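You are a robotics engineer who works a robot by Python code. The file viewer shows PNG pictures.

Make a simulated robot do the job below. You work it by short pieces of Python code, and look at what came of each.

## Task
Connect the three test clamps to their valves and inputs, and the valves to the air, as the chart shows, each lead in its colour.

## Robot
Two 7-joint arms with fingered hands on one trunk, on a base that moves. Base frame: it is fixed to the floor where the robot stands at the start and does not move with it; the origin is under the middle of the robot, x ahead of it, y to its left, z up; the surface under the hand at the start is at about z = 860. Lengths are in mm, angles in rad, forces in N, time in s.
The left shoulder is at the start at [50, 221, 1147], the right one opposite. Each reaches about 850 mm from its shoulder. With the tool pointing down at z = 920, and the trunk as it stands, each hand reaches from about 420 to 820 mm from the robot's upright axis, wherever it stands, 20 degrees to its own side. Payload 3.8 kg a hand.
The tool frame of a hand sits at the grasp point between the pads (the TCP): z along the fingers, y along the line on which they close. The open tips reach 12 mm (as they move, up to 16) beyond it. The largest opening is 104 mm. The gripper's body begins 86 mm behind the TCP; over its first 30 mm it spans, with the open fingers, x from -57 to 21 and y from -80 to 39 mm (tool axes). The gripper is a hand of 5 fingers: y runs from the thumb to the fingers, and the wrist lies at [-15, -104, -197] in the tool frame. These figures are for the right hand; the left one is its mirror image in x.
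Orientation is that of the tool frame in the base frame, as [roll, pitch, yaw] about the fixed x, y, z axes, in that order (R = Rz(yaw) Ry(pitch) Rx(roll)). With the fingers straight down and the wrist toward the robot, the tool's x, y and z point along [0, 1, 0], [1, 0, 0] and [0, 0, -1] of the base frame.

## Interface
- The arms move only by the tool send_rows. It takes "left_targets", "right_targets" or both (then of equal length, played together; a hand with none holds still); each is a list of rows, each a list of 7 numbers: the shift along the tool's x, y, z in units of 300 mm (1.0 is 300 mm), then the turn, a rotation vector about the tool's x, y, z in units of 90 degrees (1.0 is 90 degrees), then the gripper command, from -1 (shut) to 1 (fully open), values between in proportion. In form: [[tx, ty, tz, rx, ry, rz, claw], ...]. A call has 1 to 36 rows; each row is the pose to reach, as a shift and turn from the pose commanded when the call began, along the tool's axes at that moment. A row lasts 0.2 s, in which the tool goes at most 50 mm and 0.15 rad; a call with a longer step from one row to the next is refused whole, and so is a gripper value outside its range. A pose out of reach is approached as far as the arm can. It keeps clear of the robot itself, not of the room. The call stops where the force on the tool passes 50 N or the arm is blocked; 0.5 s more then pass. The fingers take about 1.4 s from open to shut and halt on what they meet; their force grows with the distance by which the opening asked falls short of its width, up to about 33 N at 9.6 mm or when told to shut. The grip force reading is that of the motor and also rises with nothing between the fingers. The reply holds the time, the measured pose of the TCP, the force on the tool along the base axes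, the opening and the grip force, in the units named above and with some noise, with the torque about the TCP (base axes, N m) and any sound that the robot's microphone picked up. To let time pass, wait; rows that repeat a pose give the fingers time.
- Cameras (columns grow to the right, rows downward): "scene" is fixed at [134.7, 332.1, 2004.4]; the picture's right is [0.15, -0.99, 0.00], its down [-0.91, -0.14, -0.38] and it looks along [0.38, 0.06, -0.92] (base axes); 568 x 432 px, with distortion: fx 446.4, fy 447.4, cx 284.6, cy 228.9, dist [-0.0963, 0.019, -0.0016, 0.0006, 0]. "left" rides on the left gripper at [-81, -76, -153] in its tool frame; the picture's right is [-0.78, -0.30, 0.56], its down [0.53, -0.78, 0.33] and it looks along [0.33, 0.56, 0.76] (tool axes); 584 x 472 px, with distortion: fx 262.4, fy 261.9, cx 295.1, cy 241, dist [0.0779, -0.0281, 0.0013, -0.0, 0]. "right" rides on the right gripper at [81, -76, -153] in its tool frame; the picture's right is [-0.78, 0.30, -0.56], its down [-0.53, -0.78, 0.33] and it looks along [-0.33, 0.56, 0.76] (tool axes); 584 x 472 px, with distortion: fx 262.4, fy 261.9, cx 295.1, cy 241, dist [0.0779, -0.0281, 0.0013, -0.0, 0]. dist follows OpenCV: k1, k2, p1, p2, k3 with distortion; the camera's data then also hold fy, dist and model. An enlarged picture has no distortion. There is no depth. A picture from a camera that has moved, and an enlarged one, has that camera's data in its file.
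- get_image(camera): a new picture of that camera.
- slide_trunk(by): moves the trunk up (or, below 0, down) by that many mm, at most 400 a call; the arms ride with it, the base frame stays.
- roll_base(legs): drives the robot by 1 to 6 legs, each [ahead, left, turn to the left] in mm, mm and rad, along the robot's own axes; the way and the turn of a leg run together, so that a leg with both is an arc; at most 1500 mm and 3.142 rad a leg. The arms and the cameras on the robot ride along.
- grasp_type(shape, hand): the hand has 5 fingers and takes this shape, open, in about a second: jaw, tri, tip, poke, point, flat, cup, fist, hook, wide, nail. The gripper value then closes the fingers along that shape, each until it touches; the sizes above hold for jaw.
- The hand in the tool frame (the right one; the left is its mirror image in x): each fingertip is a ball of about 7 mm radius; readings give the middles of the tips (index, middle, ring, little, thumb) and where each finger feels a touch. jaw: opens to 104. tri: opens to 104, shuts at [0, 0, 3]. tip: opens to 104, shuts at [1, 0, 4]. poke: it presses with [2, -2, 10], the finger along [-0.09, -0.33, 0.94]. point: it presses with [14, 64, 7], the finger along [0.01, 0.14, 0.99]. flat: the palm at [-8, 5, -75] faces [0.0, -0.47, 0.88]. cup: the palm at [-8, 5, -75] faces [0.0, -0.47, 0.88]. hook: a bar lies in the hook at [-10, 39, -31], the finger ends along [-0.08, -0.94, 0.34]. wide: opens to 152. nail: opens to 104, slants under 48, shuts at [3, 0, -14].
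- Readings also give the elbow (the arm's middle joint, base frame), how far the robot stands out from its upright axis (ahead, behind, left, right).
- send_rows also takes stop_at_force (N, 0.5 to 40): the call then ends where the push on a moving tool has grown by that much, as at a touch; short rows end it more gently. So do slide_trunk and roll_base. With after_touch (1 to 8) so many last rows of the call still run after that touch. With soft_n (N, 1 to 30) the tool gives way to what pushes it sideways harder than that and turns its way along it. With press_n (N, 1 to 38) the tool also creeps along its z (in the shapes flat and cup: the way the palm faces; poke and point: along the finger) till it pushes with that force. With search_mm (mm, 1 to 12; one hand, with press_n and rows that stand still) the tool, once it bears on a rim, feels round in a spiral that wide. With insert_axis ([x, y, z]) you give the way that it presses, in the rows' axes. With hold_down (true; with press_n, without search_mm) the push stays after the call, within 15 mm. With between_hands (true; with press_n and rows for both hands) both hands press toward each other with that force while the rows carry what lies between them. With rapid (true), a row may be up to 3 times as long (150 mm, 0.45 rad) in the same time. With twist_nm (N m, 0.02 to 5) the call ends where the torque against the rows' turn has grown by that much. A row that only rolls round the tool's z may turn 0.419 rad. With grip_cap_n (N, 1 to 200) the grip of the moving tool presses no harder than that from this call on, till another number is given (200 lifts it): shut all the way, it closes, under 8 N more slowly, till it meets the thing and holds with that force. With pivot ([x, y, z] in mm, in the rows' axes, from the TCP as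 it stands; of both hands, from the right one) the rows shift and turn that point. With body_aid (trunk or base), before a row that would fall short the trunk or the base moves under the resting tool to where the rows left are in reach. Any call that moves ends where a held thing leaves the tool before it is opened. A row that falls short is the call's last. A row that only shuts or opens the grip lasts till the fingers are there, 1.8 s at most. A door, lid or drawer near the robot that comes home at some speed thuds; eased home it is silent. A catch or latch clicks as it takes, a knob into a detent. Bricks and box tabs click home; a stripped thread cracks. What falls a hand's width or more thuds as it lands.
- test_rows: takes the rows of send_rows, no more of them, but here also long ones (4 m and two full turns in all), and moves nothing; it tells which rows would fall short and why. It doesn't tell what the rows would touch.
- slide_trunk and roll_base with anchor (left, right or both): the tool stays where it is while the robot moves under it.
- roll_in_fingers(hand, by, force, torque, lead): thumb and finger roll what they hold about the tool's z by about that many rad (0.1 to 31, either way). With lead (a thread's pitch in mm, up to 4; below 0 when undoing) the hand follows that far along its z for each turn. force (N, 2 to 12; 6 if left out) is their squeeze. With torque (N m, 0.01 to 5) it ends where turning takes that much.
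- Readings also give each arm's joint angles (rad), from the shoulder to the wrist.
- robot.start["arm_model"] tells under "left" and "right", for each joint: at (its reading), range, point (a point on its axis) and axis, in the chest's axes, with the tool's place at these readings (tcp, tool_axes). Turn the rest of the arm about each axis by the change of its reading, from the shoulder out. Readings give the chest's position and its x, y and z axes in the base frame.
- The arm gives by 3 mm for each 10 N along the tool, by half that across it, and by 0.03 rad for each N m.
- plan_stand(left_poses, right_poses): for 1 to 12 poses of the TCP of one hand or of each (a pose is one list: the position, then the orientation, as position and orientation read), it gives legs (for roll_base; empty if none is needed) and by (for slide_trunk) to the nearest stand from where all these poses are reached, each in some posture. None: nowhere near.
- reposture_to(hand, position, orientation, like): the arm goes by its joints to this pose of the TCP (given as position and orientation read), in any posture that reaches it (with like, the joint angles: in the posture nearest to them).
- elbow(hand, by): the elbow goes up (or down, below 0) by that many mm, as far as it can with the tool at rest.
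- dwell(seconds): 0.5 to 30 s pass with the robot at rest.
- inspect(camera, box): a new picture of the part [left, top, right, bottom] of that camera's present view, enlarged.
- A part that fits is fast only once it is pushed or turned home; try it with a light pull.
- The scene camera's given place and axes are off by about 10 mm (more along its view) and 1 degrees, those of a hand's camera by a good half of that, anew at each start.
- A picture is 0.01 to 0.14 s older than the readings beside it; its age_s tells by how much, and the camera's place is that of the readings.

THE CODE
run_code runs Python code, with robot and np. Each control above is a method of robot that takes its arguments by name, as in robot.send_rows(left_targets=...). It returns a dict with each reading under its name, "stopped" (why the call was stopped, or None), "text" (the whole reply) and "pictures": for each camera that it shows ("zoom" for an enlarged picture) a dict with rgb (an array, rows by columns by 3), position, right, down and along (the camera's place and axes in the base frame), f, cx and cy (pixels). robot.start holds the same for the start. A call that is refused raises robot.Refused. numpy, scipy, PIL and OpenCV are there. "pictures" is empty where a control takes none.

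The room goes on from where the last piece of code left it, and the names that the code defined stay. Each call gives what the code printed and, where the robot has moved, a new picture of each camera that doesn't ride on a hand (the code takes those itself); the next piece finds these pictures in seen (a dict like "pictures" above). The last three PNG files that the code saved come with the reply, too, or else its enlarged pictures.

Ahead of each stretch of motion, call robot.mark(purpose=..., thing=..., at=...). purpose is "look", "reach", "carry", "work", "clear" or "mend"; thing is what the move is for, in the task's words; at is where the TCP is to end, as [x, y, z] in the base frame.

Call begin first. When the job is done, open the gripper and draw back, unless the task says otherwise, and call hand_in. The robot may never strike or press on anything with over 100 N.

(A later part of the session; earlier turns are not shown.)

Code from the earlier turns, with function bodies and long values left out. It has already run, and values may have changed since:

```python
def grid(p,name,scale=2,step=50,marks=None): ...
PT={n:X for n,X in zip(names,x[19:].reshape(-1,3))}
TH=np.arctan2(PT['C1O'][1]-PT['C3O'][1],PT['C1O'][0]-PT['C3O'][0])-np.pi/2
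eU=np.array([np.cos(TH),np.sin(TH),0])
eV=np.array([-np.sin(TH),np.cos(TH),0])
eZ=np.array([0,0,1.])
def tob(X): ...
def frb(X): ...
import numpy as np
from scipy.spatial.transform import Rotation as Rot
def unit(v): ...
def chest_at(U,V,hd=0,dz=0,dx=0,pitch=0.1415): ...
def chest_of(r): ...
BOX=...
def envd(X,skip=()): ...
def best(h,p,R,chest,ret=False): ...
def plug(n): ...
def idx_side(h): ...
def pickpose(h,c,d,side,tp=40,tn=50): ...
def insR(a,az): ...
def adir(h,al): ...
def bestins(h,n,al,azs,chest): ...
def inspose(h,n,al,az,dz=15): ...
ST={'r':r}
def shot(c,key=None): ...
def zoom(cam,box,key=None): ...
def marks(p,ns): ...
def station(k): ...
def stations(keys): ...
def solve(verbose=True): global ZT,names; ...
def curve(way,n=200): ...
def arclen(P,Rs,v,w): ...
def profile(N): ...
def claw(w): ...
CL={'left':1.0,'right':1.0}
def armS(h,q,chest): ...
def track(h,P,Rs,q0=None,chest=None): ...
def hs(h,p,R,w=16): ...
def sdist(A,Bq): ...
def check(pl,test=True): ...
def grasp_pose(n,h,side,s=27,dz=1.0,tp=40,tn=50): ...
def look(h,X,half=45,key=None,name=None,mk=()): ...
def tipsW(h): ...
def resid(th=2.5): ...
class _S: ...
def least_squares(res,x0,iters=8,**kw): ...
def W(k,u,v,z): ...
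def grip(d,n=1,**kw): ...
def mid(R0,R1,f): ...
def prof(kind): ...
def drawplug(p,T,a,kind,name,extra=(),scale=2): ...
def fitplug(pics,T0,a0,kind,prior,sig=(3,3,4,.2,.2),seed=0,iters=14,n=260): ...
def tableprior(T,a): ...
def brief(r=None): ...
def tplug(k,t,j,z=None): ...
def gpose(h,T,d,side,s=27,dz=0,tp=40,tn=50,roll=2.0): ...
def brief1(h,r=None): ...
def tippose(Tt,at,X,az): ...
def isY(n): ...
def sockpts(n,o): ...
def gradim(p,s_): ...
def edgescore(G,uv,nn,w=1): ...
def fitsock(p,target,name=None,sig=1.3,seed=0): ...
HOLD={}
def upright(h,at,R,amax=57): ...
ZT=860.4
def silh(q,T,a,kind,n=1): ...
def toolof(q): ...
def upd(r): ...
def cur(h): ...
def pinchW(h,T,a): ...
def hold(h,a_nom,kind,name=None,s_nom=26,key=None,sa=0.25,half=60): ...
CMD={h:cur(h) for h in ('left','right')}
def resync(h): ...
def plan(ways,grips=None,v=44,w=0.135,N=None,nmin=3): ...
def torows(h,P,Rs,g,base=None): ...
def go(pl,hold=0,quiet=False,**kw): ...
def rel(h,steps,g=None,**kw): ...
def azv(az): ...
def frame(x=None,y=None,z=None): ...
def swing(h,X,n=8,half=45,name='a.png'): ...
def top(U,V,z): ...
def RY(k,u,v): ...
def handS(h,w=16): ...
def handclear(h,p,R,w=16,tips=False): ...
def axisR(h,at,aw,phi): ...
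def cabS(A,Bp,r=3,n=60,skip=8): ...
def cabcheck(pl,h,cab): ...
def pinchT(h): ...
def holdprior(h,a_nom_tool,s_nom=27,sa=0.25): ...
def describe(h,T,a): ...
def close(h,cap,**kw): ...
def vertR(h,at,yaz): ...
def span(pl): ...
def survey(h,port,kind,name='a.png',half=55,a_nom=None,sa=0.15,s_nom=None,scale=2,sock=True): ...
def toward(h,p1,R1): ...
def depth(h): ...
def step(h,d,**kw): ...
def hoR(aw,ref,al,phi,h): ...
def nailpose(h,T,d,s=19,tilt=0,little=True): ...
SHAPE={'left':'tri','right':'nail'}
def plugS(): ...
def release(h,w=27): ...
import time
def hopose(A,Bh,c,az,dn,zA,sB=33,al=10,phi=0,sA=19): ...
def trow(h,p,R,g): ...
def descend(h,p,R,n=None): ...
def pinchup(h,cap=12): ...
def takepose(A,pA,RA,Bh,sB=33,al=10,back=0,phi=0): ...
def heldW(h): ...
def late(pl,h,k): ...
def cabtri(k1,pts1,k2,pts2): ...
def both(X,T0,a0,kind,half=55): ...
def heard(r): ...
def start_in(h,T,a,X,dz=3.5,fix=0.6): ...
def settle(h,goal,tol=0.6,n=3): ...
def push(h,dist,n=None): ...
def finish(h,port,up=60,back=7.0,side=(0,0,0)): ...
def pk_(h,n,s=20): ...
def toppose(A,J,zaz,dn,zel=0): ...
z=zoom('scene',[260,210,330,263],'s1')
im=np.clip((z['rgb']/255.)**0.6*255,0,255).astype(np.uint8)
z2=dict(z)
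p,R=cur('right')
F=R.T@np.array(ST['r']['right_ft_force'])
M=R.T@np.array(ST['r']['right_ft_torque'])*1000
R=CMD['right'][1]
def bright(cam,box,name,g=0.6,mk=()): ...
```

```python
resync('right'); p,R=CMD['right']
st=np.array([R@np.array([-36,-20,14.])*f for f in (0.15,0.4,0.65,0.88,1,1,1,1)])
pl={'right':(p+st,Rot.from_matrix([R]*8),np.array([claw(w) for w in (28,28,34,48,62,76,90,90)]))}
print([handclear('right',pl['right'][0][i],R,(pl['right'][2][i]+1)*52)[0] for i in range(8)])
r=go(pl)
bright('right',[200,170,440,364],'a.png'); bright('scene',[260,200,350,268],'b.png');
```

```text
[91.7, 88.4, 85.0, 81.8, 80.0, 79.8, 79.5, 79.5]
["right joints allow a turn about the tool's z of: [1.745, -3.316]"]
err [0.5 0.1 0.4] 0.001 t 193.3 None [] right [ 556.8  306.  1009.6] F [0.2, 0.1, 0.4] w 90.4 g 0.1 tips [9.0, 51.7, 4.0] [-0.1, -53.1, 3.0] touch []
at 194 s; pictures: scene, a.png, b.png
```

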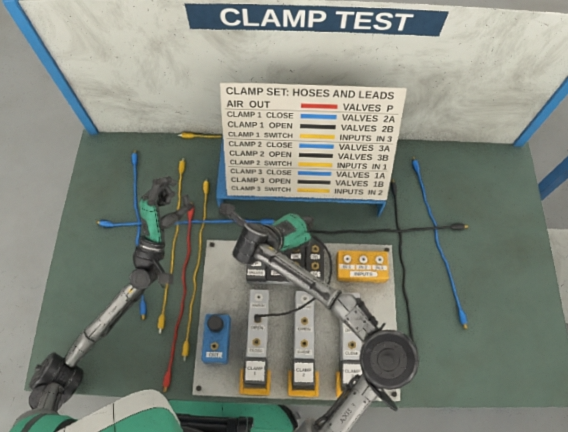

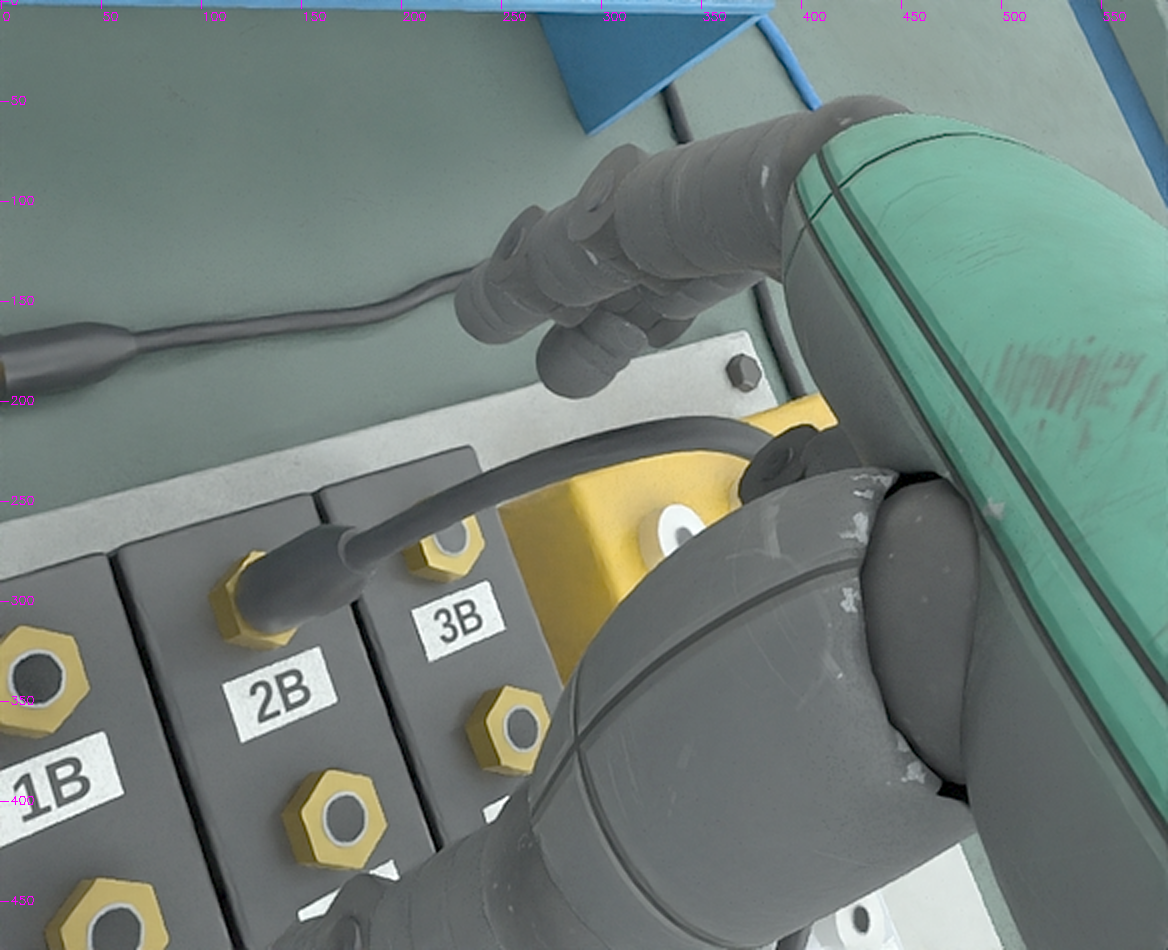

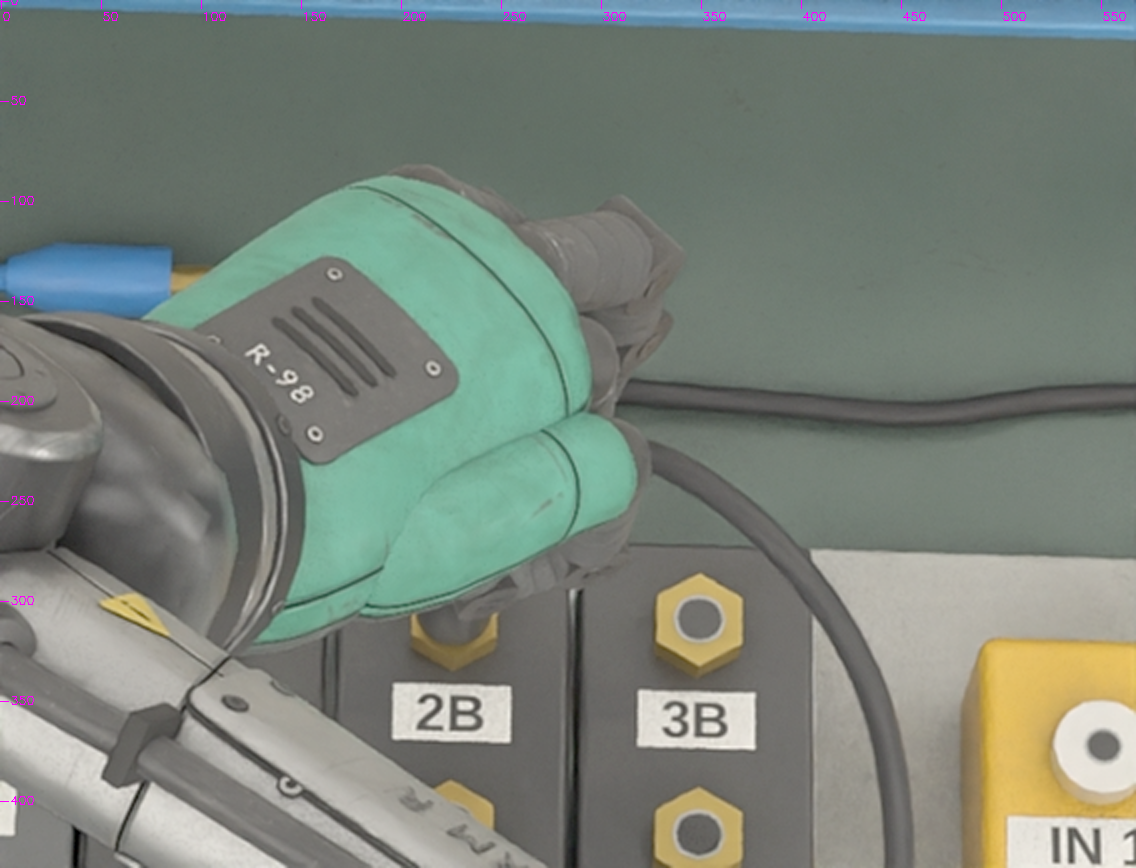

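```python
robot.mark(purpose='clear',thing='black lead in VALVES 2B',at=(CMD['right'][0]+[0,0,100]).tolist())
r=rel('right',[np.array([0,0,100*f])+azv(120)*20*f for f in (0.12,0.3,0.5,0.7,0.88,1)],stop_at_force=6)
grid(shot('right'),'a.png')
```

```text
["right joints allow a turn about the tool's z of: [1.396, -2.967]"]
err [-1.   0.3  1.5] 0.004 t 198.0 None [] right [ 546.5  322.2 1110.6] F [-0.1, -0.4, -0.5] w 90.4 g 0.0 tips [9.0, 51.7, 4.0] [-0.1, -53.1, 3.0] touch []
   moved [-8.5 17.2 98.9]
at 198 s; pictures: scene, a.png
```

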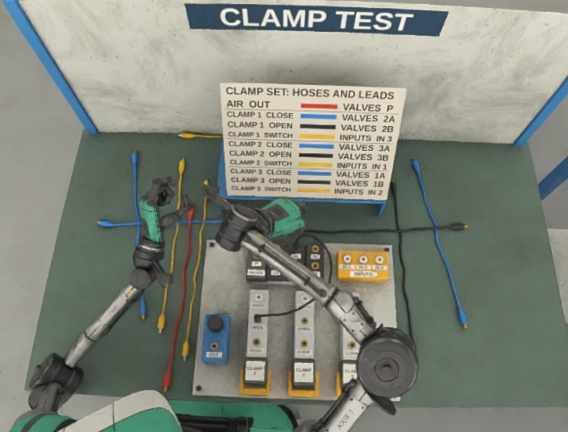

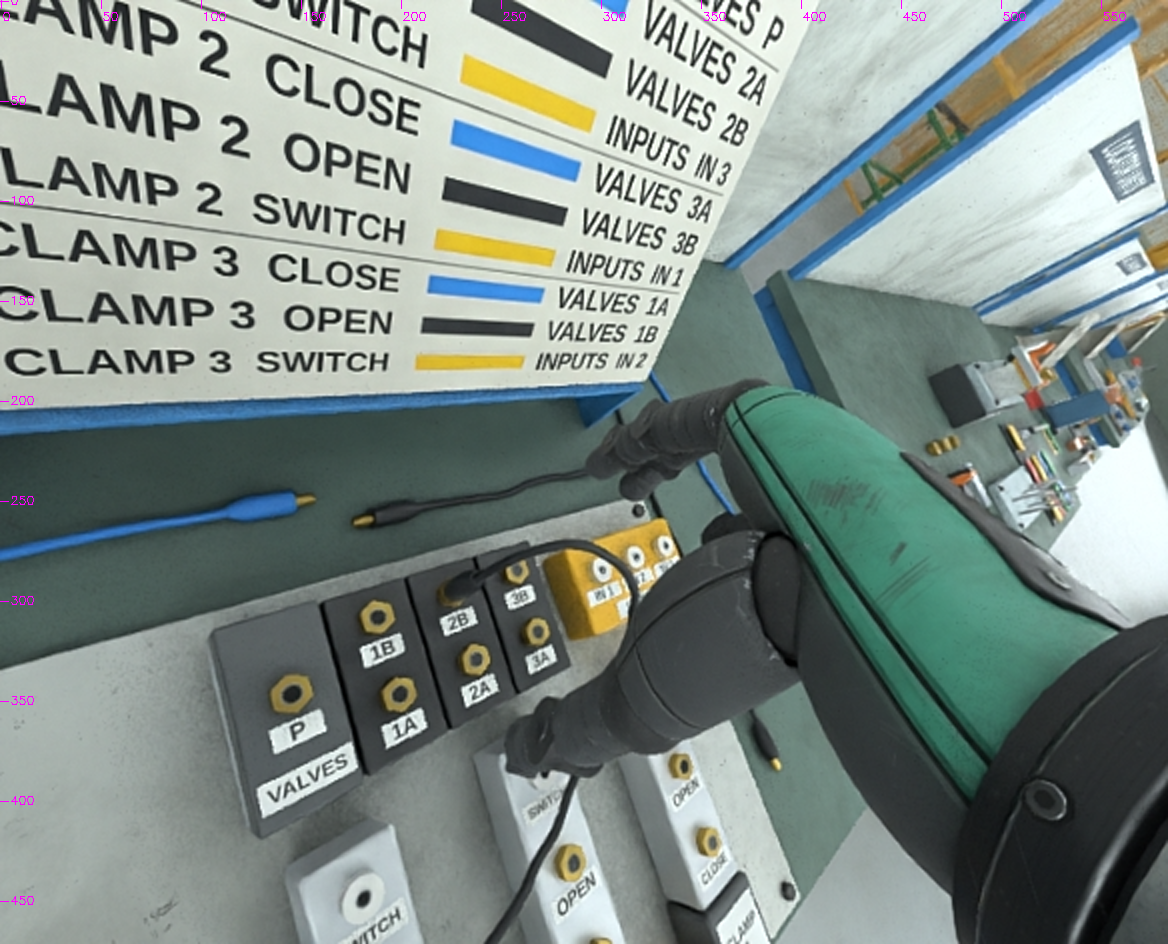

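```python
BOX.append(('knob',343,391,451,499,860,948))
pL=shot('scene'); z=zoom('scene',[160,185,220,230],'s2'); grid(z,'a.png')
def leanpose(h,tip,th,lam,al=8,s=30):
    a=azv(th)*np.sin(np.radians(lam))-eZ*np.cos(np.radians(lam)); R=axisR(h,adir(h,al),a,0 if h=='right' else 0)
    if R[2,0]*idx_side(h)<0: R=axisR(h,adir(h,al),a,180)
    return frb(tip)-a*s-R@[0,0.7,3.],R
def inspose2(h,n,yaz,al=6,s=31,dz=0):
    at=adir(h,al); R=vertR(h,at,yaz); return PT[n]+[0,0,dz]-R@(np.array([0,0,3.])+at*s),R
pF,RF=pk_('left','Rf')
for U,V,hd in [(0,529,-.4),(0,529,-.5),(0,529,-.6),(10,480,-.45)]:
    c_=chest_at(U,V,hd); f=lambda h,pr:round(float(best(h,*pr,c_)),2)
    print(U,V,hd,'pick',f('left',(pF,RF)),'top',[f('left',toppose('left',J,-60,-45)) for J in ([470,595,1345],[505,465,1322])],'lean',[f('right',leanpose('right',[500,490,871],th,35)) for th in (70,90,110,130)],'P',[f('right',inspose2('right','P',y)) for y in (-20,0,20)],'AIR',[f('right',inspose2('right','AIR',y)) for y in (-70,45,70,90)])
    for c,az in (([560,600,1150],50),([560,560,1180],50),([560,560,1180],35),([520,600,1150],50),([600,540,1200],35)):
        A_,B_,a_=hopose('left','right',c,az,35,-1); print('    ho',c,az,f('left',A_),f('right',B_),round(np.linalg.norm(frb(c)-a_*31-PT['P']-[0,0,37])),end='')
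    print()
for y in (45,70,90): print(y,handclear('right',*inspose2('right','AIR',y,dz=-13.4),16),handclear('right',*inspose2('right','AIR',y,dz=-13.4),30))
```

```text
0 529 -0.4 pick 0.4 top [0.51, 0.57] lean [0.66, 0.77, 0.75, 0.61] P [0.53, 0.64, 0.72] AIR [0.24, 0.16, 0.26, 0.39]
    ho [560, 600, 1150] 50 0.09 0.33 283    ho [560, 560, 1180] 50 0.09 0.44 281    ho [560, 560, 1180] 35 0.15 0.3 284    ho [520, 600, 1150] 50 -1.0 0.39 286    ho [600, 540, 1200] 35 0.3 0.28 293
0 529 -0.5 pick 0.58 top [0.46, 0.49] lean [0.63, 0.66, 0.6, 0.44] P [0.39, 0.5, 0.57] AIR [0.17, 0.23, 0.34, 0.47]
    ho [560, 600, 1150] 50 0.03 0.21 283    ho [560, 560, 1180] 50 0.02 0.33 281    ho [560, 560, 1180] 35 0.09 0.2 284    ho [520, 600, 1150] 50 -1.0 0.28 286    ho [600, 540, 1200] 35 0.23 0.16 293
0 529 -0.6 pick 0.71 top [0.43, 0.43] lean [0.5, 0.53, 0.45, 0.26] P [0.24, 0.35, 0.42] AIR [0.1, 0.3, 0.42, 0.55]
    ho [560, 600, 1150] 50 -1.0 0.1 283    ho [560, 560, 1180] 50 -1.0 0.21 281    ho [560, 560, 1180] 35 0.03 0.09 284    ho [520, 600, 1150] 50 -1.0 0.18 286    ho [600, 540, 1200] 35 0.16 0.03 293
10 480 -0.45 pick 0.59 top [0.52, 0.49] lean [0.56, 0.62, 0.59, 0.45] P [0.35, 0.47, 0.55] AIR [0.06, 0.23, 0.32, 0.44]
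    ho [560, 600, 1150] 50 0.03 0.13 283    ho [560, 560, 1180] 50 -1.0 0.25 281    ho [560, 560, 1180] 35 0.09 0.11 284    ho [520, 600, 1150] 50 -1.0 0.19 286    ho [600, 540, 1200] 35 0.21 0.08 293
45 (1.7, 'knob', [-9.0, 22.0, -10.0]) (-1.5, 'knob', [-9.0, 28.522727272727273, -10.0])
70 (7.2, 'knob', [-9.0, 22.0, -10.0]) (5.4, 'knob', [-9.0, 28.522727272727273, -10.0])
90 (12.4, 'knob', [-8.5, 15.0, 3.0]) (12.4, 'knob', [-8.5, 22.0, 3.0])
at 198 s; pictures: a.png
```

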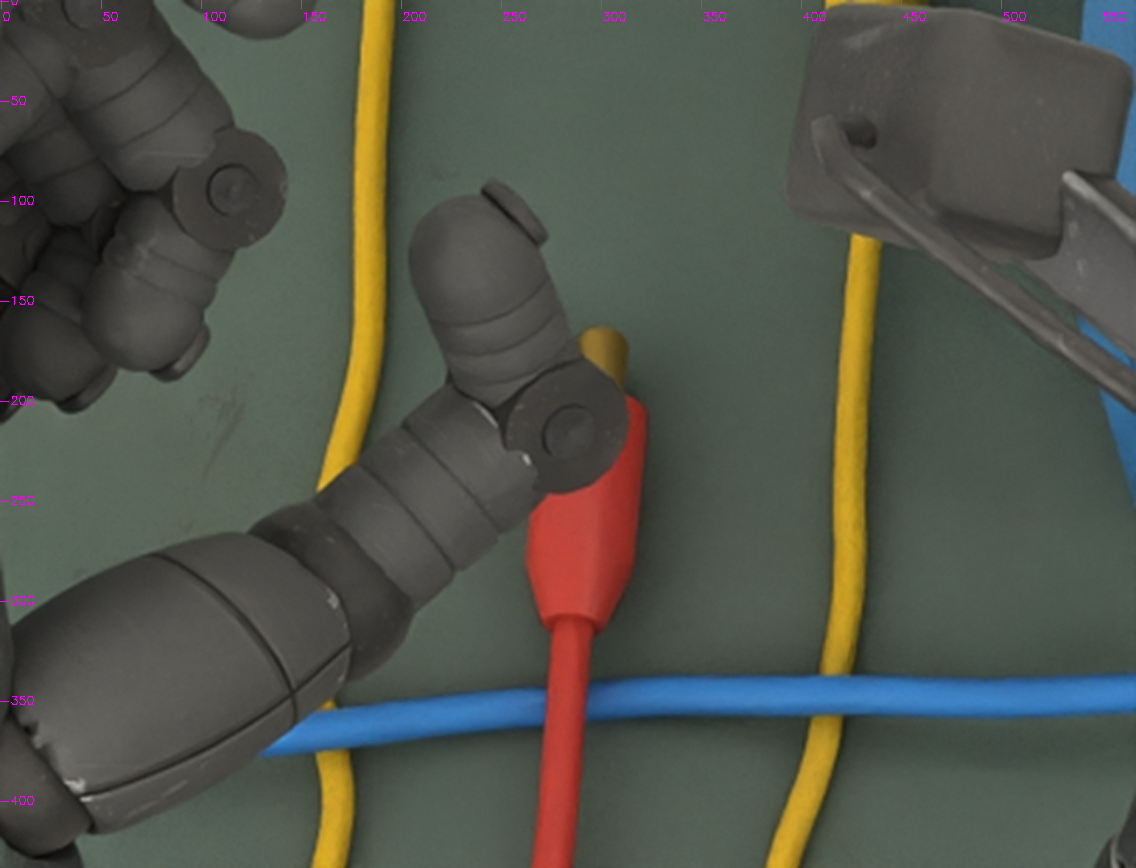

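```python
def hopose2(A,Bh,c,az,dn,rho,flip,sB=34,al=0,sA=20):
    a=azv(az)*np.cos(np.radians(dn))-eZ*np.sin(np.radians(dn)); z=azv(az+90*idx_side(A)); z=Rot.from_rotvec(a*np.radians(rho)).apply(z)
    RA=frame(x=a*(-idx_side(A)),z=z); c=frb(c); pA=c-RA@[2.2*idx_side(A),0,-14.8]
    RB=hoR(a,z,al,180*flip,Bh); pB=c-a*(sB-sA)-RB@[0,0.7,3.]
    return (pA,RA),(pB,RB),a
def hosearch(A,Bh,anc,c_,n=2500,seed=0,L=(300,375),xmin=0.6,top=12,Vr=(150,700)):
    rng=np.random.default_rng(seed); res=[]; k=0
    while k<n:
        c=np.array([rng.uniform(380,720),rng.uniform(*Vr),rng.uniform(1060,1340)]).round(-1); az=round(rng.uniform(-180,180),-1); dn=round(rng.uniform(0,90),-1); rho=round(rng.uniform(-60,60),-1); flip=int(rng.integers(2))
        A_,B_,a=hopose2(A,Bh,c,az,dn,rho,flip); J=frb(c)-a*30; l=np.linalg.norm(anc-J); dB=B_[1].T@unit(anc-J); dB[0]*=idx_side(Bh)
        if not L[0]<l<L[1] or dB[0]<xmin or dB[2]>0.55: continue
        k+=1; sa=best(A,*A_,c_,True)
        if sa[0]<0.3: continue
        sb=best(Bh,*B_,c_,True)
        if sb[0]<0.25: continue
        cl=min(handclear(A,*A_)[0],handclear(Bh,*B_)[0]); aa=sdist(np.r_[armS(A,sa[1],c_),hs(A,*A_)[-5:]],np.r_[armS(Bh,sb[1],c_),hs(Bh,*B_)[-5:]])
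        if cl<30 or aa<25: continue
        res.append((round(float(min(sa[0],sb[0])),2),round(float(sa[0]),2),round(float(sb[0]),2),c.tolist(),az,dn,rho,flip,round(l),dB.round(1).tolist(),round(aa),sb[1][4:].round(1).tolist()))
    res.sort(key=lambda x:-x[0])
    for r_ in res[:top]: print(r_)
    return res
SHAPE.update(left='nail',right='tri'); t0=time.time()
for nm,hd in (('P',-0.4),('AIR',-0.4),('P',0),('C1C',0)):
    print(nm,hd); hosearch('left','right',PT[nm]+[0,0,37],chest_at(0,529,hd),n=4000,top=7)
print(time.time()-t0)
```

```text
P -0.4
(0.99, 1.03, 0.99, [620.0, 330.0, 1260.0], 10.0, 10.0, -0.0, 1, 312, [1.0, 0.2, 0.1], 107, [-0.6, 0.6, 0.9])
(0.98, 0.98, 1.01, [590.0, 240.0, 1220.0], -0.0, 40.0, 20.0, 1, 313, [0.8, 0.2, 0.5], 107, [-1.2, 0.9, 1.9])
(0.94, 0.98, 0.94, [610.0, 360.0, 1270.0], 10.0, 0.0, 10.0, 1, 310, [1.0, -0.1, -0.1], 107, [-1.0, 0.4, 1.1])
(0.92, 0.94, 0.92, [620.0, 380.0, 1310.0], 10.0, 20.0, 40.0, 1, 360, [0.8, -0.6, 0.2], 107, [1.9, -0.2, -0.9])
(0.91, 0.91, 0.92, [630.0, 380.0, 1260.0], 20.0, 0.0, 30.0, 1, 303, [0.9, -0.4, -0.2], 107, [0.7, 0.5, 0.0])
(0.9, 0.94, 0.9, [630.0, 380.0, 1290.0], 20.0, 10.0, 30.0, 1, 337, [0.9, -0.4, 0.0], 107, [0.2, 0.5, 0.6])
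(0.9, 0.9, 0.91, [550.0, 360.0, 1330.0], 0.0, 10.0, -30.0, 1, 374, [0.8, 0.5, 0.2], 107, [1.7, -1.0, -1.7])
AIR -0.4
(0.94, 0.94, 0.95, [500.0, 200.0, 1070.0], 30.0, 70.0, 60.0, 1, 359, [0.9, 0.3, 0.3], 107, [-0.7, 1.0, 2.0])
(0.94, 0.95, 0.94, [580.0, 330.0, 1130.0], 10.0, 50.0, 40.0, 1, 346, [1.0, -0.1, 0.0], 107, [1.6, -0.9, -0.7])
(0.92, 0.92, 0.94, [530.0, 220.0, 1110.0], 10.0, 60.0, 40.0, 1, 371, [1.0, 0.2, 0.2], 107, [1.9, -1.1, -0.9])
(0.92, 0.92, 0.96, [640.0, 320.0, 1060.0], 20.0, 40.0, 50.0, 1, 364, [1.0, -0.0, -0.3], 107, [-0.4, 0.4, 1.4])
(0.91, 0.95, 0.91, [560.0, 310.0, 1080.0], 20.0, 60.0, 60.0, 1, 322, [1.0, -0.2, 0.1], 107, [1.4, -1.0, -0.5])
(0.9, 0.9, 1.0, [600.0, 300.0, 1130.0], 20.0, 20.0, 40.0, 1, 365, [0.9, 0.1, -0.3], 107, [-0.8, 0.6, 1.3])
(0.9, 0.96, 0.9, [510.0, 210.0, 1080.0], 10.0, 60.0, 40.0, 1, 354, [0.9, 0.3, 0.2], 107, [1.8, -1.1, -0.9])
P 0
(0.99, 0.99, 1.02, [660.0, 510.0, 1290.0], 30.0, 20.0, 20.0, 1, 366, [0.9, -0.5, -0.0], 107, [-1.0, 0.7, 1.5])
(0.98, 0.99, 0.98, [630.0, 490.0, 1230.0], 10.0, 40.0, 10.0, 1, 310, [0.8, -0.4, 0.4], 107, [1.6, -1.0, -1.0])
(0.97, 0.97, 0.98, [630.0, 460.0, 1250.0], 40.0, 40.0, 40.0, 1, 319, [0.7, -0.6, 0.4], 107, [-1.0, 1.0, 1.9])
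(0.96, 0.96, 1.02, [640.0, 570.0, 1260.0], 30.0, 20.0, 10.0, 1, 358, [0.9, -0.5, -0.1], 107, [-0.9, 0.6, 1.4])
(0.95, 0.95, 0.99, [650.0, 580.0, 1270.0], 40.0, 10.0, 20.0, 1, 367, [0.8, -0.5, -0.3], 107, [-0.3, 0.6, 0.8])
(0.94, 0.94, 1.07, [630.0, 470.0, 1240.0], 30.0, 40.0, 30.0, 1, 312, [0.7, -0.5, 0.4], 107, [-1.0, 0.9, 1.9])
(0.94, 0.94, 0.98, [650.0, 520.0, 1290.0], 20.0, 20.0, -10.0, 1, 368, [1.0, -0.1, 0.0], 107, [-1.2, 0.9, 1.4])
C1C 0
(0.97, 0.97, 1.03, [640.0, 490.0, 1070.0], 50.0, 40.0, 50.0, 1, 339, [0.9, -0.3, -0.3], 107, [-0.7, 0.8, 1.5])
(0.94, 0.94, 0.99, [630.0, 490.0, 1060.0], 20.0, 60.0, 10.0, 1, 333, [1.0, -0.2, -0.1], 107, [-1.0, 1.0, 1.8])
(0.91, 0.91, 0.91, [610.0, 460.0, 1150.0], 20.0, 40.0, -0.0, 1, 344, [1.0, 0.0, -0.2], 107, [1.9, -1.0, -1.4])
(0.91, 0.91, 1.04, [620.0, 420.0, 1160.0], 40.0, 50.0, 40.0, 1, 358, [1.0, -0.3, 0.1], 107, [-0.8, 1.0, 1.8])
(0.89, 0.89, 0.95, [630.0, 480.0, 1140.0], 30.0, 50.0, 40.0, 1, 364, [0.9, -0.5, -0.1], 107, [1.6, -1.0, -0.9])
(0.89, 0.89, 0.97, [620.0, 530.0, 1120.0], 40.0, 60.0, 40.0, 1, 367, [0.9, -0.5, 0.0], 107, [-0.8, 0.9, 2.0])
(0.89, 0.89, 1.01, [610.0, 480.0, 1200.0], 40.0, 20.0, -10.0, 1, 373, [0.8, 0.4, -0.4], 107, [-0.6, 1.0, 0.8])
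99.98158717155457
at 198 s; pictures: none, as the robot has not moved
```

```python
for hd in (-0.4,-0.45):
  c_=chest_at(0,529,hd); f=lambda h,pr:round(float(best(h,*pr,c_)),2)
  for U in (360,400):
    print(hd,U,'lean',[f('right',leanpose('right',[U-28,592,863],180,lam)) for lam in (25,35,45)])
    for zel in (-30,0,20):
        print('  zel',zel,[(zaz,[f('left',toppose('left',[U,592,1316],zaz,dn,zel)) for dn in (0,-30,-60,-90)]) for zaz in (-120,-90,-70)])
```

```text
-0.4 360 lean [0.43, 0.34, 0.24]
  zel -30 [(-120, [0.62, 0.55, 0.28, 0.05]), (-90, [0.31, 0.51, 0.66, 0.41]), (-70, [0.1, 0.31, 0.49, 0.63])]
  zel 0 [(-120, [0.43, 0.62, 0.51, 0.28]), (-90, [0.14, 0.34, 0.49, 0.57]), (-70, [-1.0, 0.12, 0.28, 0.37])]
  zel 20 [(-120, [0.32, 0.52, 0.64, 0.43]), (-90, [0.09, 0.27, 0.4, 0.45]), (-70, [-1.0, 0.08, 0.19, 0.24])]
-0.4 400 lean [0.34, 0.23, 0.07]
  zel -30 [(-120, [0.73, 0.45, 0.17, -1.0]), (-90, [0.44, 0.65, 0.59, 0.34]), (-70, [0.21, 0.43, 0.62, 0.62])]
  zel 0 [(-120, [0.59, 0.69, 0.4, 0.17]), (-90, [0.28, 0.49, 0.64, 0.59]), (-70, [0.06, 0.26, 0.41, 0.5])]
  zel 20 [(-120, [0.48, 0.68, 0.55, 0.32]), (-90, [0.23, 0.42, 0.55, 0.6]), (-70, [0.06, 0.22, 0.33, 0.37])]
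-0.45 360 lean [0.36, 0.27, 0.16]
  zel -30 [(-120, [0.59, 0.55, 0.29, 0.06]), (-90, [0.29, 0.49, 0.65, 0.41]), (-70, [0.08, 0.29, 0.47, 0.6])]
  zel 0 [(-120, [0.4, 0.58, 0.52, 0.29]), (-90, [0.11, 0.31, 0.46, 0.55]), (-70, [-1.0, 0.1, 0.26, 0.35])]
  zel 20 [(-120, [0.28, 0.48, 0.63, 0.44]), (-90, [0.06, 0.24, 0.37, 0.42]), (-70, [-1.0, 0.05, 0.17, 0.22])]
-0.45 400 lean [0.27, 0.14, -1.0]
  zel -30 [(-120, [0.74, 0.46, 0.18, -1.0]), (-90, [0.42, 0.63, 0.59, 0.34]), (-70, [0.19, 0.41, 0.6, 0.62])]
  zel 0 [(-120, [0.55, 0.71, 0.42, 0.19]), (-90, [0.25, 0.46, 0.61, 0.59]), (-70, [0.03, 0.23, 0.39, 0.47])]
  zel 20 [(-120, [0.44, 0.64, 0.56, 0.34]), (-90, [0.2, 0.39, 0.52, 0.57]), (-70, [0.03, 0.19, 0.3, 0.34])]
at 198 s; pictures: none, as the robot has not moved
```

```python
robot.mark(purpose='reach',thing='red lead, far plug',at=pF.tolist())
hd=ST['r']['robot x, y, heading'][2]-TH
r=upd(robot.roll_base(legs=[[0,0,-0.41-hd]],anchor='both')); brief(); print(r['robot x, y, heading'],r['stands out'])
resync('left'); resync('right'); ch=chest_of(ST['r'])
pW,RW=leanpose('right',[342,592,863],180,35); pWait=frb([400,400,1090]); RWait=mid(CMD['right'][1],RW,0.8)
pl=plan({'left':[(pF+[0,0,130]-eU*25,mid(CMD['left'][1],RF,0.75)),(pF+[0,0,32],RF)],'right':[(pWait,RWait)]},{'left':claw(24),'right':claw(40)}); check(pl)
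```

```text
t 202.0 stopped None [] chest [-53.9, 524.4, 1156.1]
  left bench [ 634.1  543.8 1127.1] F [0.4, -0.5, 0.6] w 31.1 g 0.1 q [0.26, 0.85, -0.27, 2.14, -1.13, -0.7, 2.46] 
     tips [-1.4, 23.2, -13.8] [-1.4, -22.9, -14.9] touch []
  right bench [ 546.8  323.2 1110.2] F [-0.4, -0.1, -0.1] w 90.4 g 0.0 q [2.19, 0.11, -1.77, 1.27, 1.39, -1.58, 1.48] 
     tips [9.0, 51.7, 4.0] [-0.1, -53.1, 3.0] touch []
[-65.4, 528.7, -0.279] [652.0, 348.0, 515.0, 320.0]
left N 18 clear 17 (34.4, 'riser', [-5.0, 44.0, -46.0]) track (0.83, 0.36, 42) [1.21, 0.61, -0.56, 0.79, -1.73, 1.55, 1.85]
right N 18 clear 0 (99.0, 'table', [8.5, 50.01587301587302, 3.0]) track (0.31, 0.43, 75) [1.67, 0.39, -1.16, 1.49, 2.02, -1.56, -0.19]
arm-arm 0 152
every row is in reach
left fingertips at the last pose, as now bent (base frame): [[625.0, 640.0, 900.0], [635.0, 668.0, 933.0], [651.0, 671.0, 941.0], [663.0, 673.0, 947.0], [624.0, 686.0, 900.0]]
right fingertips at the last pose, as now bent (base frame): [[357.0, 498.0, 1084.0], [372.0, 492.0, 1077.0], [388.0, 429.0, 1132.0], [400.0, 422.0, 1134.0], [330.0, 396.0, 1092.0]]
at 202 s; pictures: scene
```

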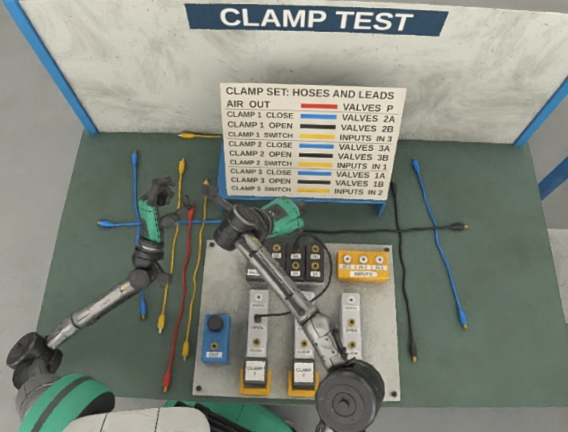

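```python
r=go(pl)
def tfit(h,T0,d0,kind,name='a.png',zs=None,s=20,sg=0.7):
    zs=ZT+8 if zs is None else zs
    z=look(h,T0-d0*22+[0,0,6],58,'tf')
    T,a,sc,sd=fitplug([z],T0,d0,kind,lambda T,a:[(T[2]-a[2]*25-zs)/sg,a[2]/0.06],sig=(4,2,4,.15,.15))
    d=unit(a*[1,1,0]); pk,Rk=nailpose(h,T,d,s,0); tw=np.array(ST['r'][h+'_fingertips'])[[0,4]]@Rk.T+pk
    print('plug',tob(T),'az %.0f'%np.degrees(np.arctan2(*tob(d)[[1,0]])),'score %.0f'%sc,'moved',tob(T-T0)); describe(h,T,a)
    drawplug(z,T,a,kind,name,[np.r_[x[:2],zs-8] for x in tw]); return T,d,pk,Rk
T,d,pk,Rk=tfit('left',PT['Rf_t'],plug('Rf')[1],'K')
```

```text
["left joints allow a turn about the tool's z of: [0.175, -0.873]", "right joints allow a turn about the tool's z of: [2.793, -1.047]"]
err [-1.2  1.2  0.4] 0.005 t 206.0 None [] left [702.4 580.5 885.5] F [-0.8, -1.0, -0.2] w 24.0 g 0.1 tips [-3.4, 19.7, -12.7] [-2.1, -19.4, -14.3] touch []
err [ 0.7 -0.4 -0.9] 0.007 t 206.0 None [] right [ 400.   401.8 1090.8] F [0.5, -0.3, 0.0] w 38.5 g 0.1 tips [8.3, 26.2, 3.8] [-0.6, -28.2, 2.7] touch []
plug [720.9 582.  866.2] az 0 score 42 moved [ 2.6 -0.5 -2.1]
left tip(tool) [19.2 -0.8 18.9] alpha -86.4 ay -4.8 s 24.0 off [-1.9  1.  30.9] tip(bench) [720.9 582.  866.2] tilt 86.1
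at 206 s; pictures: scene, a.png
```

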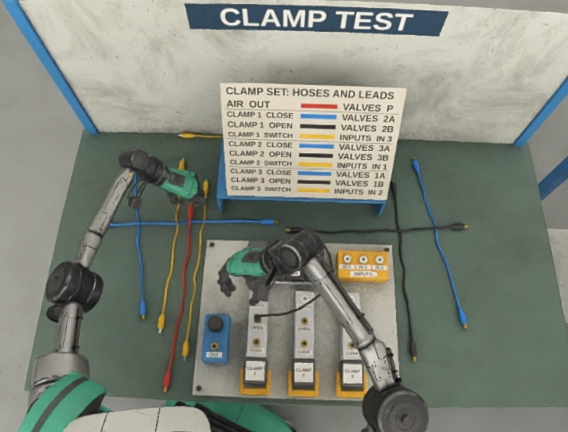

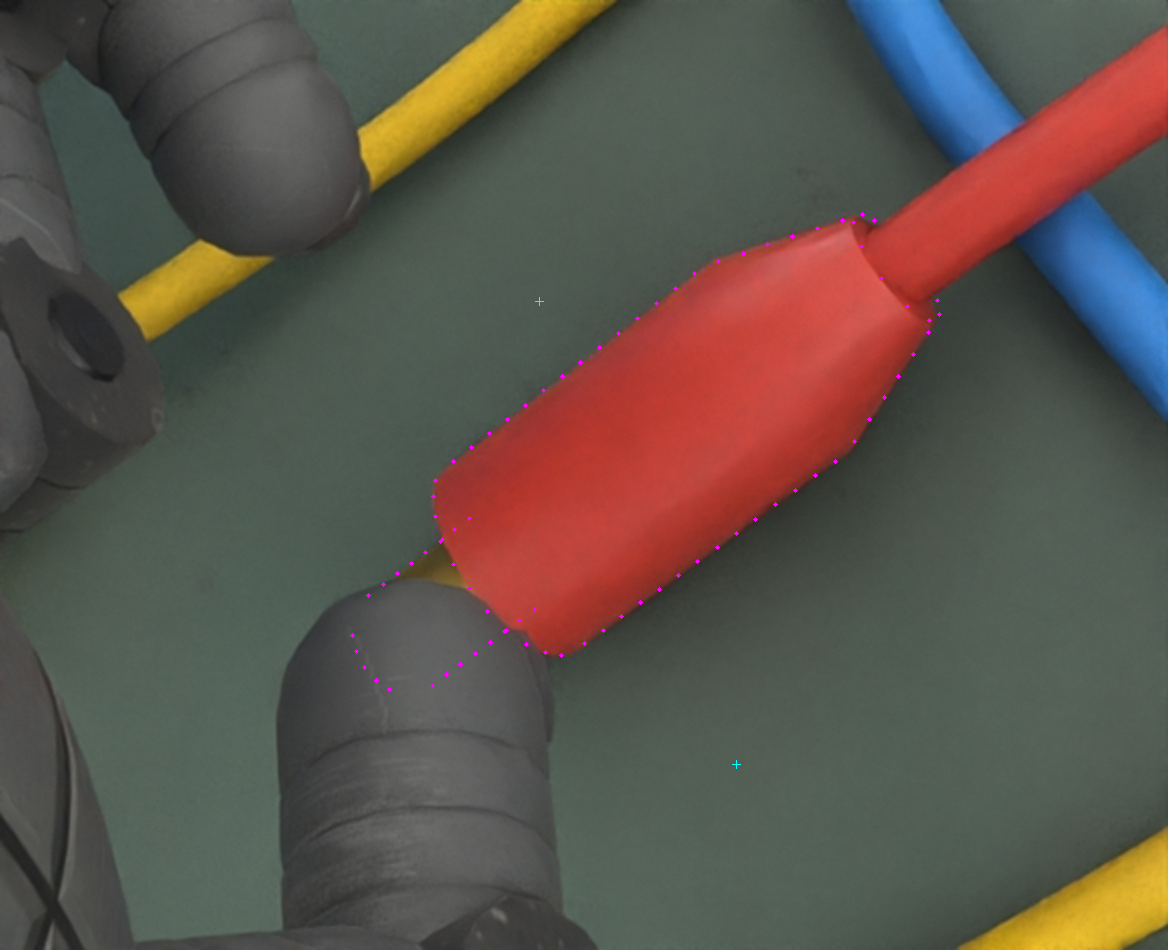

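```python
def setdown(h,T,d,pk,Rk,kind,w=None,name='a.png',zs=None,yawmix=1.0):
    zs=ZT+8 if zs is None else zs
    Rk=mid(cur(h)[1],Rk,yawmix); p=pk.copy(); p[2]=zs-9.5
    p1,R1=toward(h,p,Rk); p1[2]=p[2]; go(plan({h:[(p1,R1)]},{h:claw(w)} if w else None,v=16),quiet=True)
    r=upd(robot.send_rows(**{h+'_targets':[[0,0,0,0,0,0,CL[h]]]*4},press_n=4)); brief1(h); resync(h)
    z=look(h,T-d*22,58,'tf'); T,a,sc,sd=fitplug([z],T,d,kind,lambda T,a:[(T[2]-a[2]*25-zs)/1.5,a[2]/0.08]); print('score %.0f'%sc,end=' '); describe(h,T,a)
    drawplug(z,T,a,kind,name,list(tipsW(h)[[0,4]])); return T,a
T,a=setdown('left',T,d,pk,Rk,'K',yawmix=0.6)
```

```text
["left joints allow a turn about the tool's z of: [0.175, -0.698]"]
err [-0.7  0.4 -0.4] 0.003 t 207.1 None [] left [702.7 581.  858.7] F [-0.7, 0.2, 0.0] w 24.0 g 0.0 tips [-3.4, 19.7, -12.7] [-2.1, -19.4, -14.3] touch []
t 208.3 None [] left [702.7 580.8 853.9] F [-1.0, 0.0, 2.9] w 24.1 g 0.1 tips [-2.5, 19.0, -14.3] [-2.0, -21.3, -15.2] touch [[-6.1, 14.6, -5.5]]
score 50 left tip(tool) [ 19.    0.2 -12.4] alpha -87.0 ay -2.6 s 21.2 off [0.  2.3 1.3] tip(bench) [720.9 581.  867. ] tilt 87.3
at 209 s; pictures: scene, a.png
```

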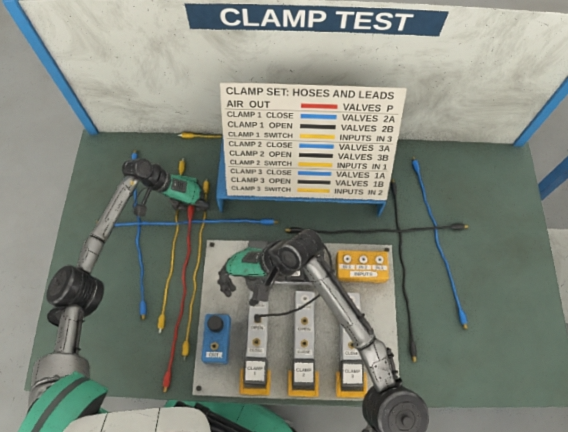

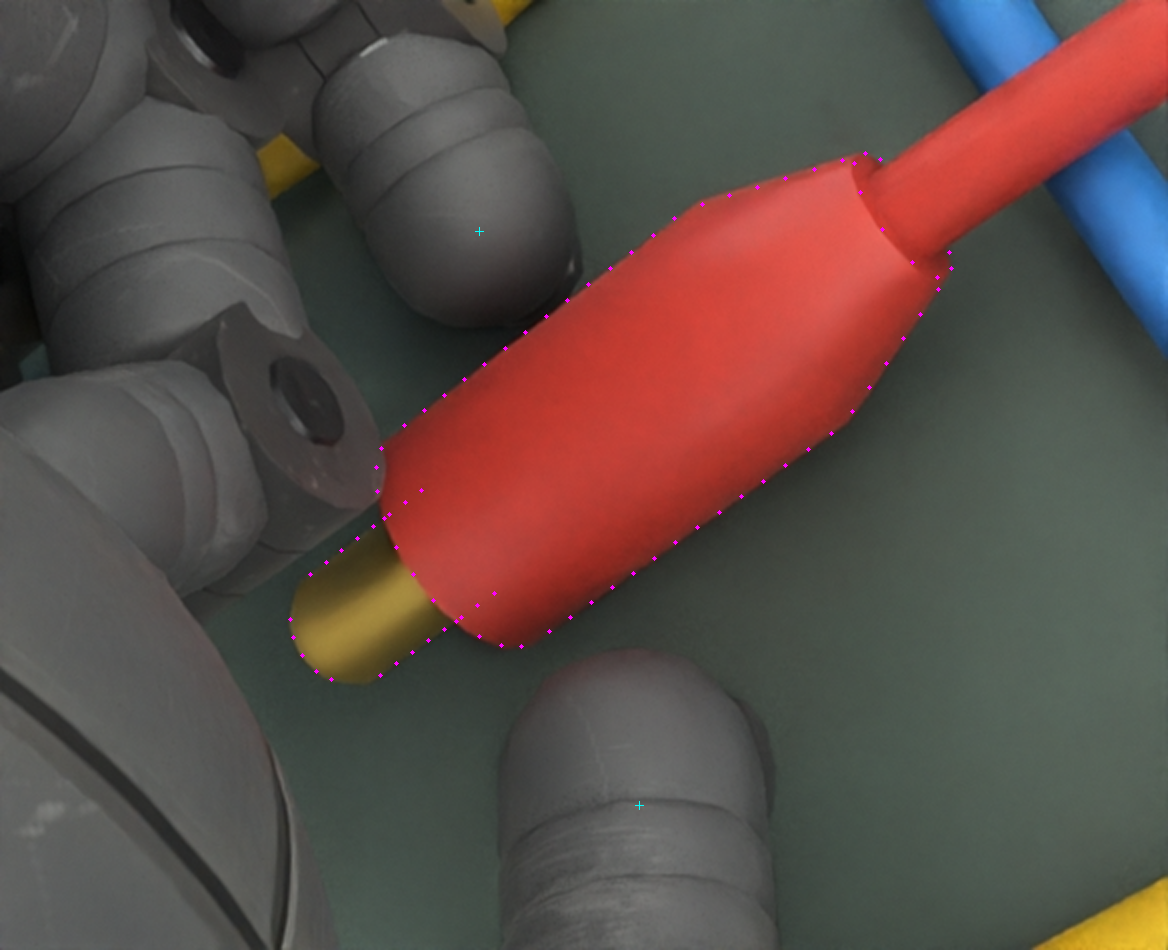

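```python
def pinch(h,kind,thing,at,name='a.png',s=20):
    close(h,12,press_n=4); resync(h)
    robot.mark(purpose='carry',thing=thing,at=list(map(float,at)))
    rel(h,[[0,0,7],[0,0,15],[0,0,24]]); return hold(h,np.array([-1.*idx_side(h),0,0]),kind,name,s_nom=s)
def atJ(h,J,R):
    Tt,at=HOLD[h]; return frb(J)-R@(Tt-at*50),R
pT_,RT_=toppose('left',[385,592,1308],-90,-50,-30)
pinch('left','K','red lead',pT_)
R0=CMD['left'][1]
way=[atJ('left',J,mid(R0,RT_,f)) for J,f in (([645,584,980],0.15),([575,587,1115],0.45),([470,590,1225],0.8),([385,592,1306],1))]
pl=plan({'left':way},v=36,w=0.11); check(pl)
Tt,at=HOLD['left']; print(np.linalg.norm(pl['left'][0]+pl['left'][1].apply(Tt-at*50)-frb([255.6,592,868]),axis=1).round())
```

```text
t 209.7 None [] left [702.8 580.5 853.8] F [-0.2, -1.0, 3.7] w 11.5 g 11.8 tips [-3.3, 11.6, -14.3] [-3.4, -14.3, -15.4] touch [[-3.3, 6.5, -15.1], [-2.2, -8.8, -14.8]]
["left joints allow a turn about the tool's z of: [0.175, -0.698]"]
err [ 0.6 -2.2  1. ] 0.006 t 211.1 None [] left [702.6 583.7 876.3] F [-0.6, -0.3, 0.6] w 10.5 g 12.1 tips [-4.3, 12.2, -14.4] [-1.6, -14.3, -16.2] touch [[-3.9, 6.9, -14.7], [-2.4, -8.1, -14.6]]
   moved [-0.6  2.2 23. ]
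score 42 left tip(tool) [ 17.5   1.2 -14.2] alpha -87.4 ay 1.7 s 20.5 off [-0.1  1.6  0.1] tip(bench) [719.4 581.3 890.8] tilt 87.7
left N 18 clear 0 (35.5, 'riser', [-5.0, 40.0, -46.0]) track (0.2, 0.43, 21) [1.14, 0.85, 0.03, 1.83, -0.68, 1.49, 2.03]
arm-arm 11 154
every row is in reach
left fingertips at the last pose, as now bent (base frame): [[323.0, 617.0, 1331.0], [338.0, 658.0, 1354.0], [349.0, 660.0, 1367.0], [358.0, 661.0, 1377.0], [343.0, 629.0, 1318.0]]
[414. 411. 407. 405. 403. 402. 402. 403. 405. 406. 407. 410. 415. 424. 434. 446. 454. 457.]
at 211 s; pictures: scene, a.png
```

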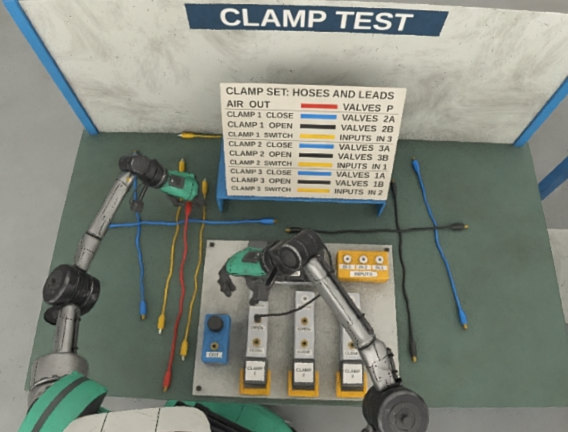

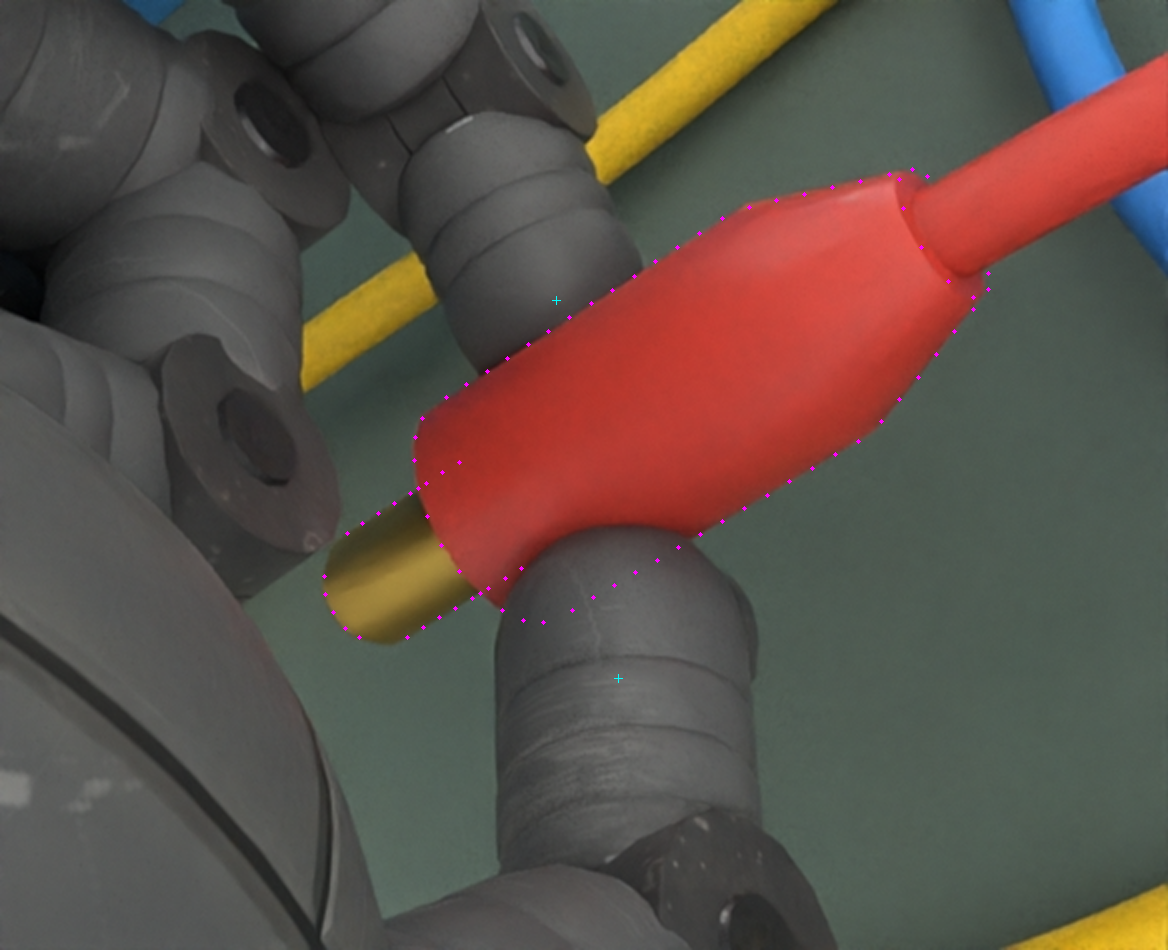

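```python
way=[atJ('left',J,mid(R0,RT_,f)) for J,f in (([653,584,980],0.15),([582,587,1118],0.45),([472,590,1227],0.8),([385,592,1306],1))]
pl=plan({'left':way},v=36,w=0.11); r=go(pl)
z=look('right',frb([370,592,890]),70,'r1','a.png',[frb([385,592,860.4])]); grid(shot('right'),'b.png')
```

```text
["left joints allow a turn about the tool's z of: [4.887, -1.047]"]
err [-2.8  1.3 -1.4] 0.005 t 215.2 None [] left [ 408.8  562.6 1321. ] F [-0.4, -0.2, 0.0] w 10.1 g 11.8 tips [-4.2, 10.8, -14.1] [-1.6, -14.3, -16.2] touch [[-3.7, 6.7, -15.2], [-1.7, -8.2, -15.1]]
at 215 s; pictures: scene, a.png, b.png
```

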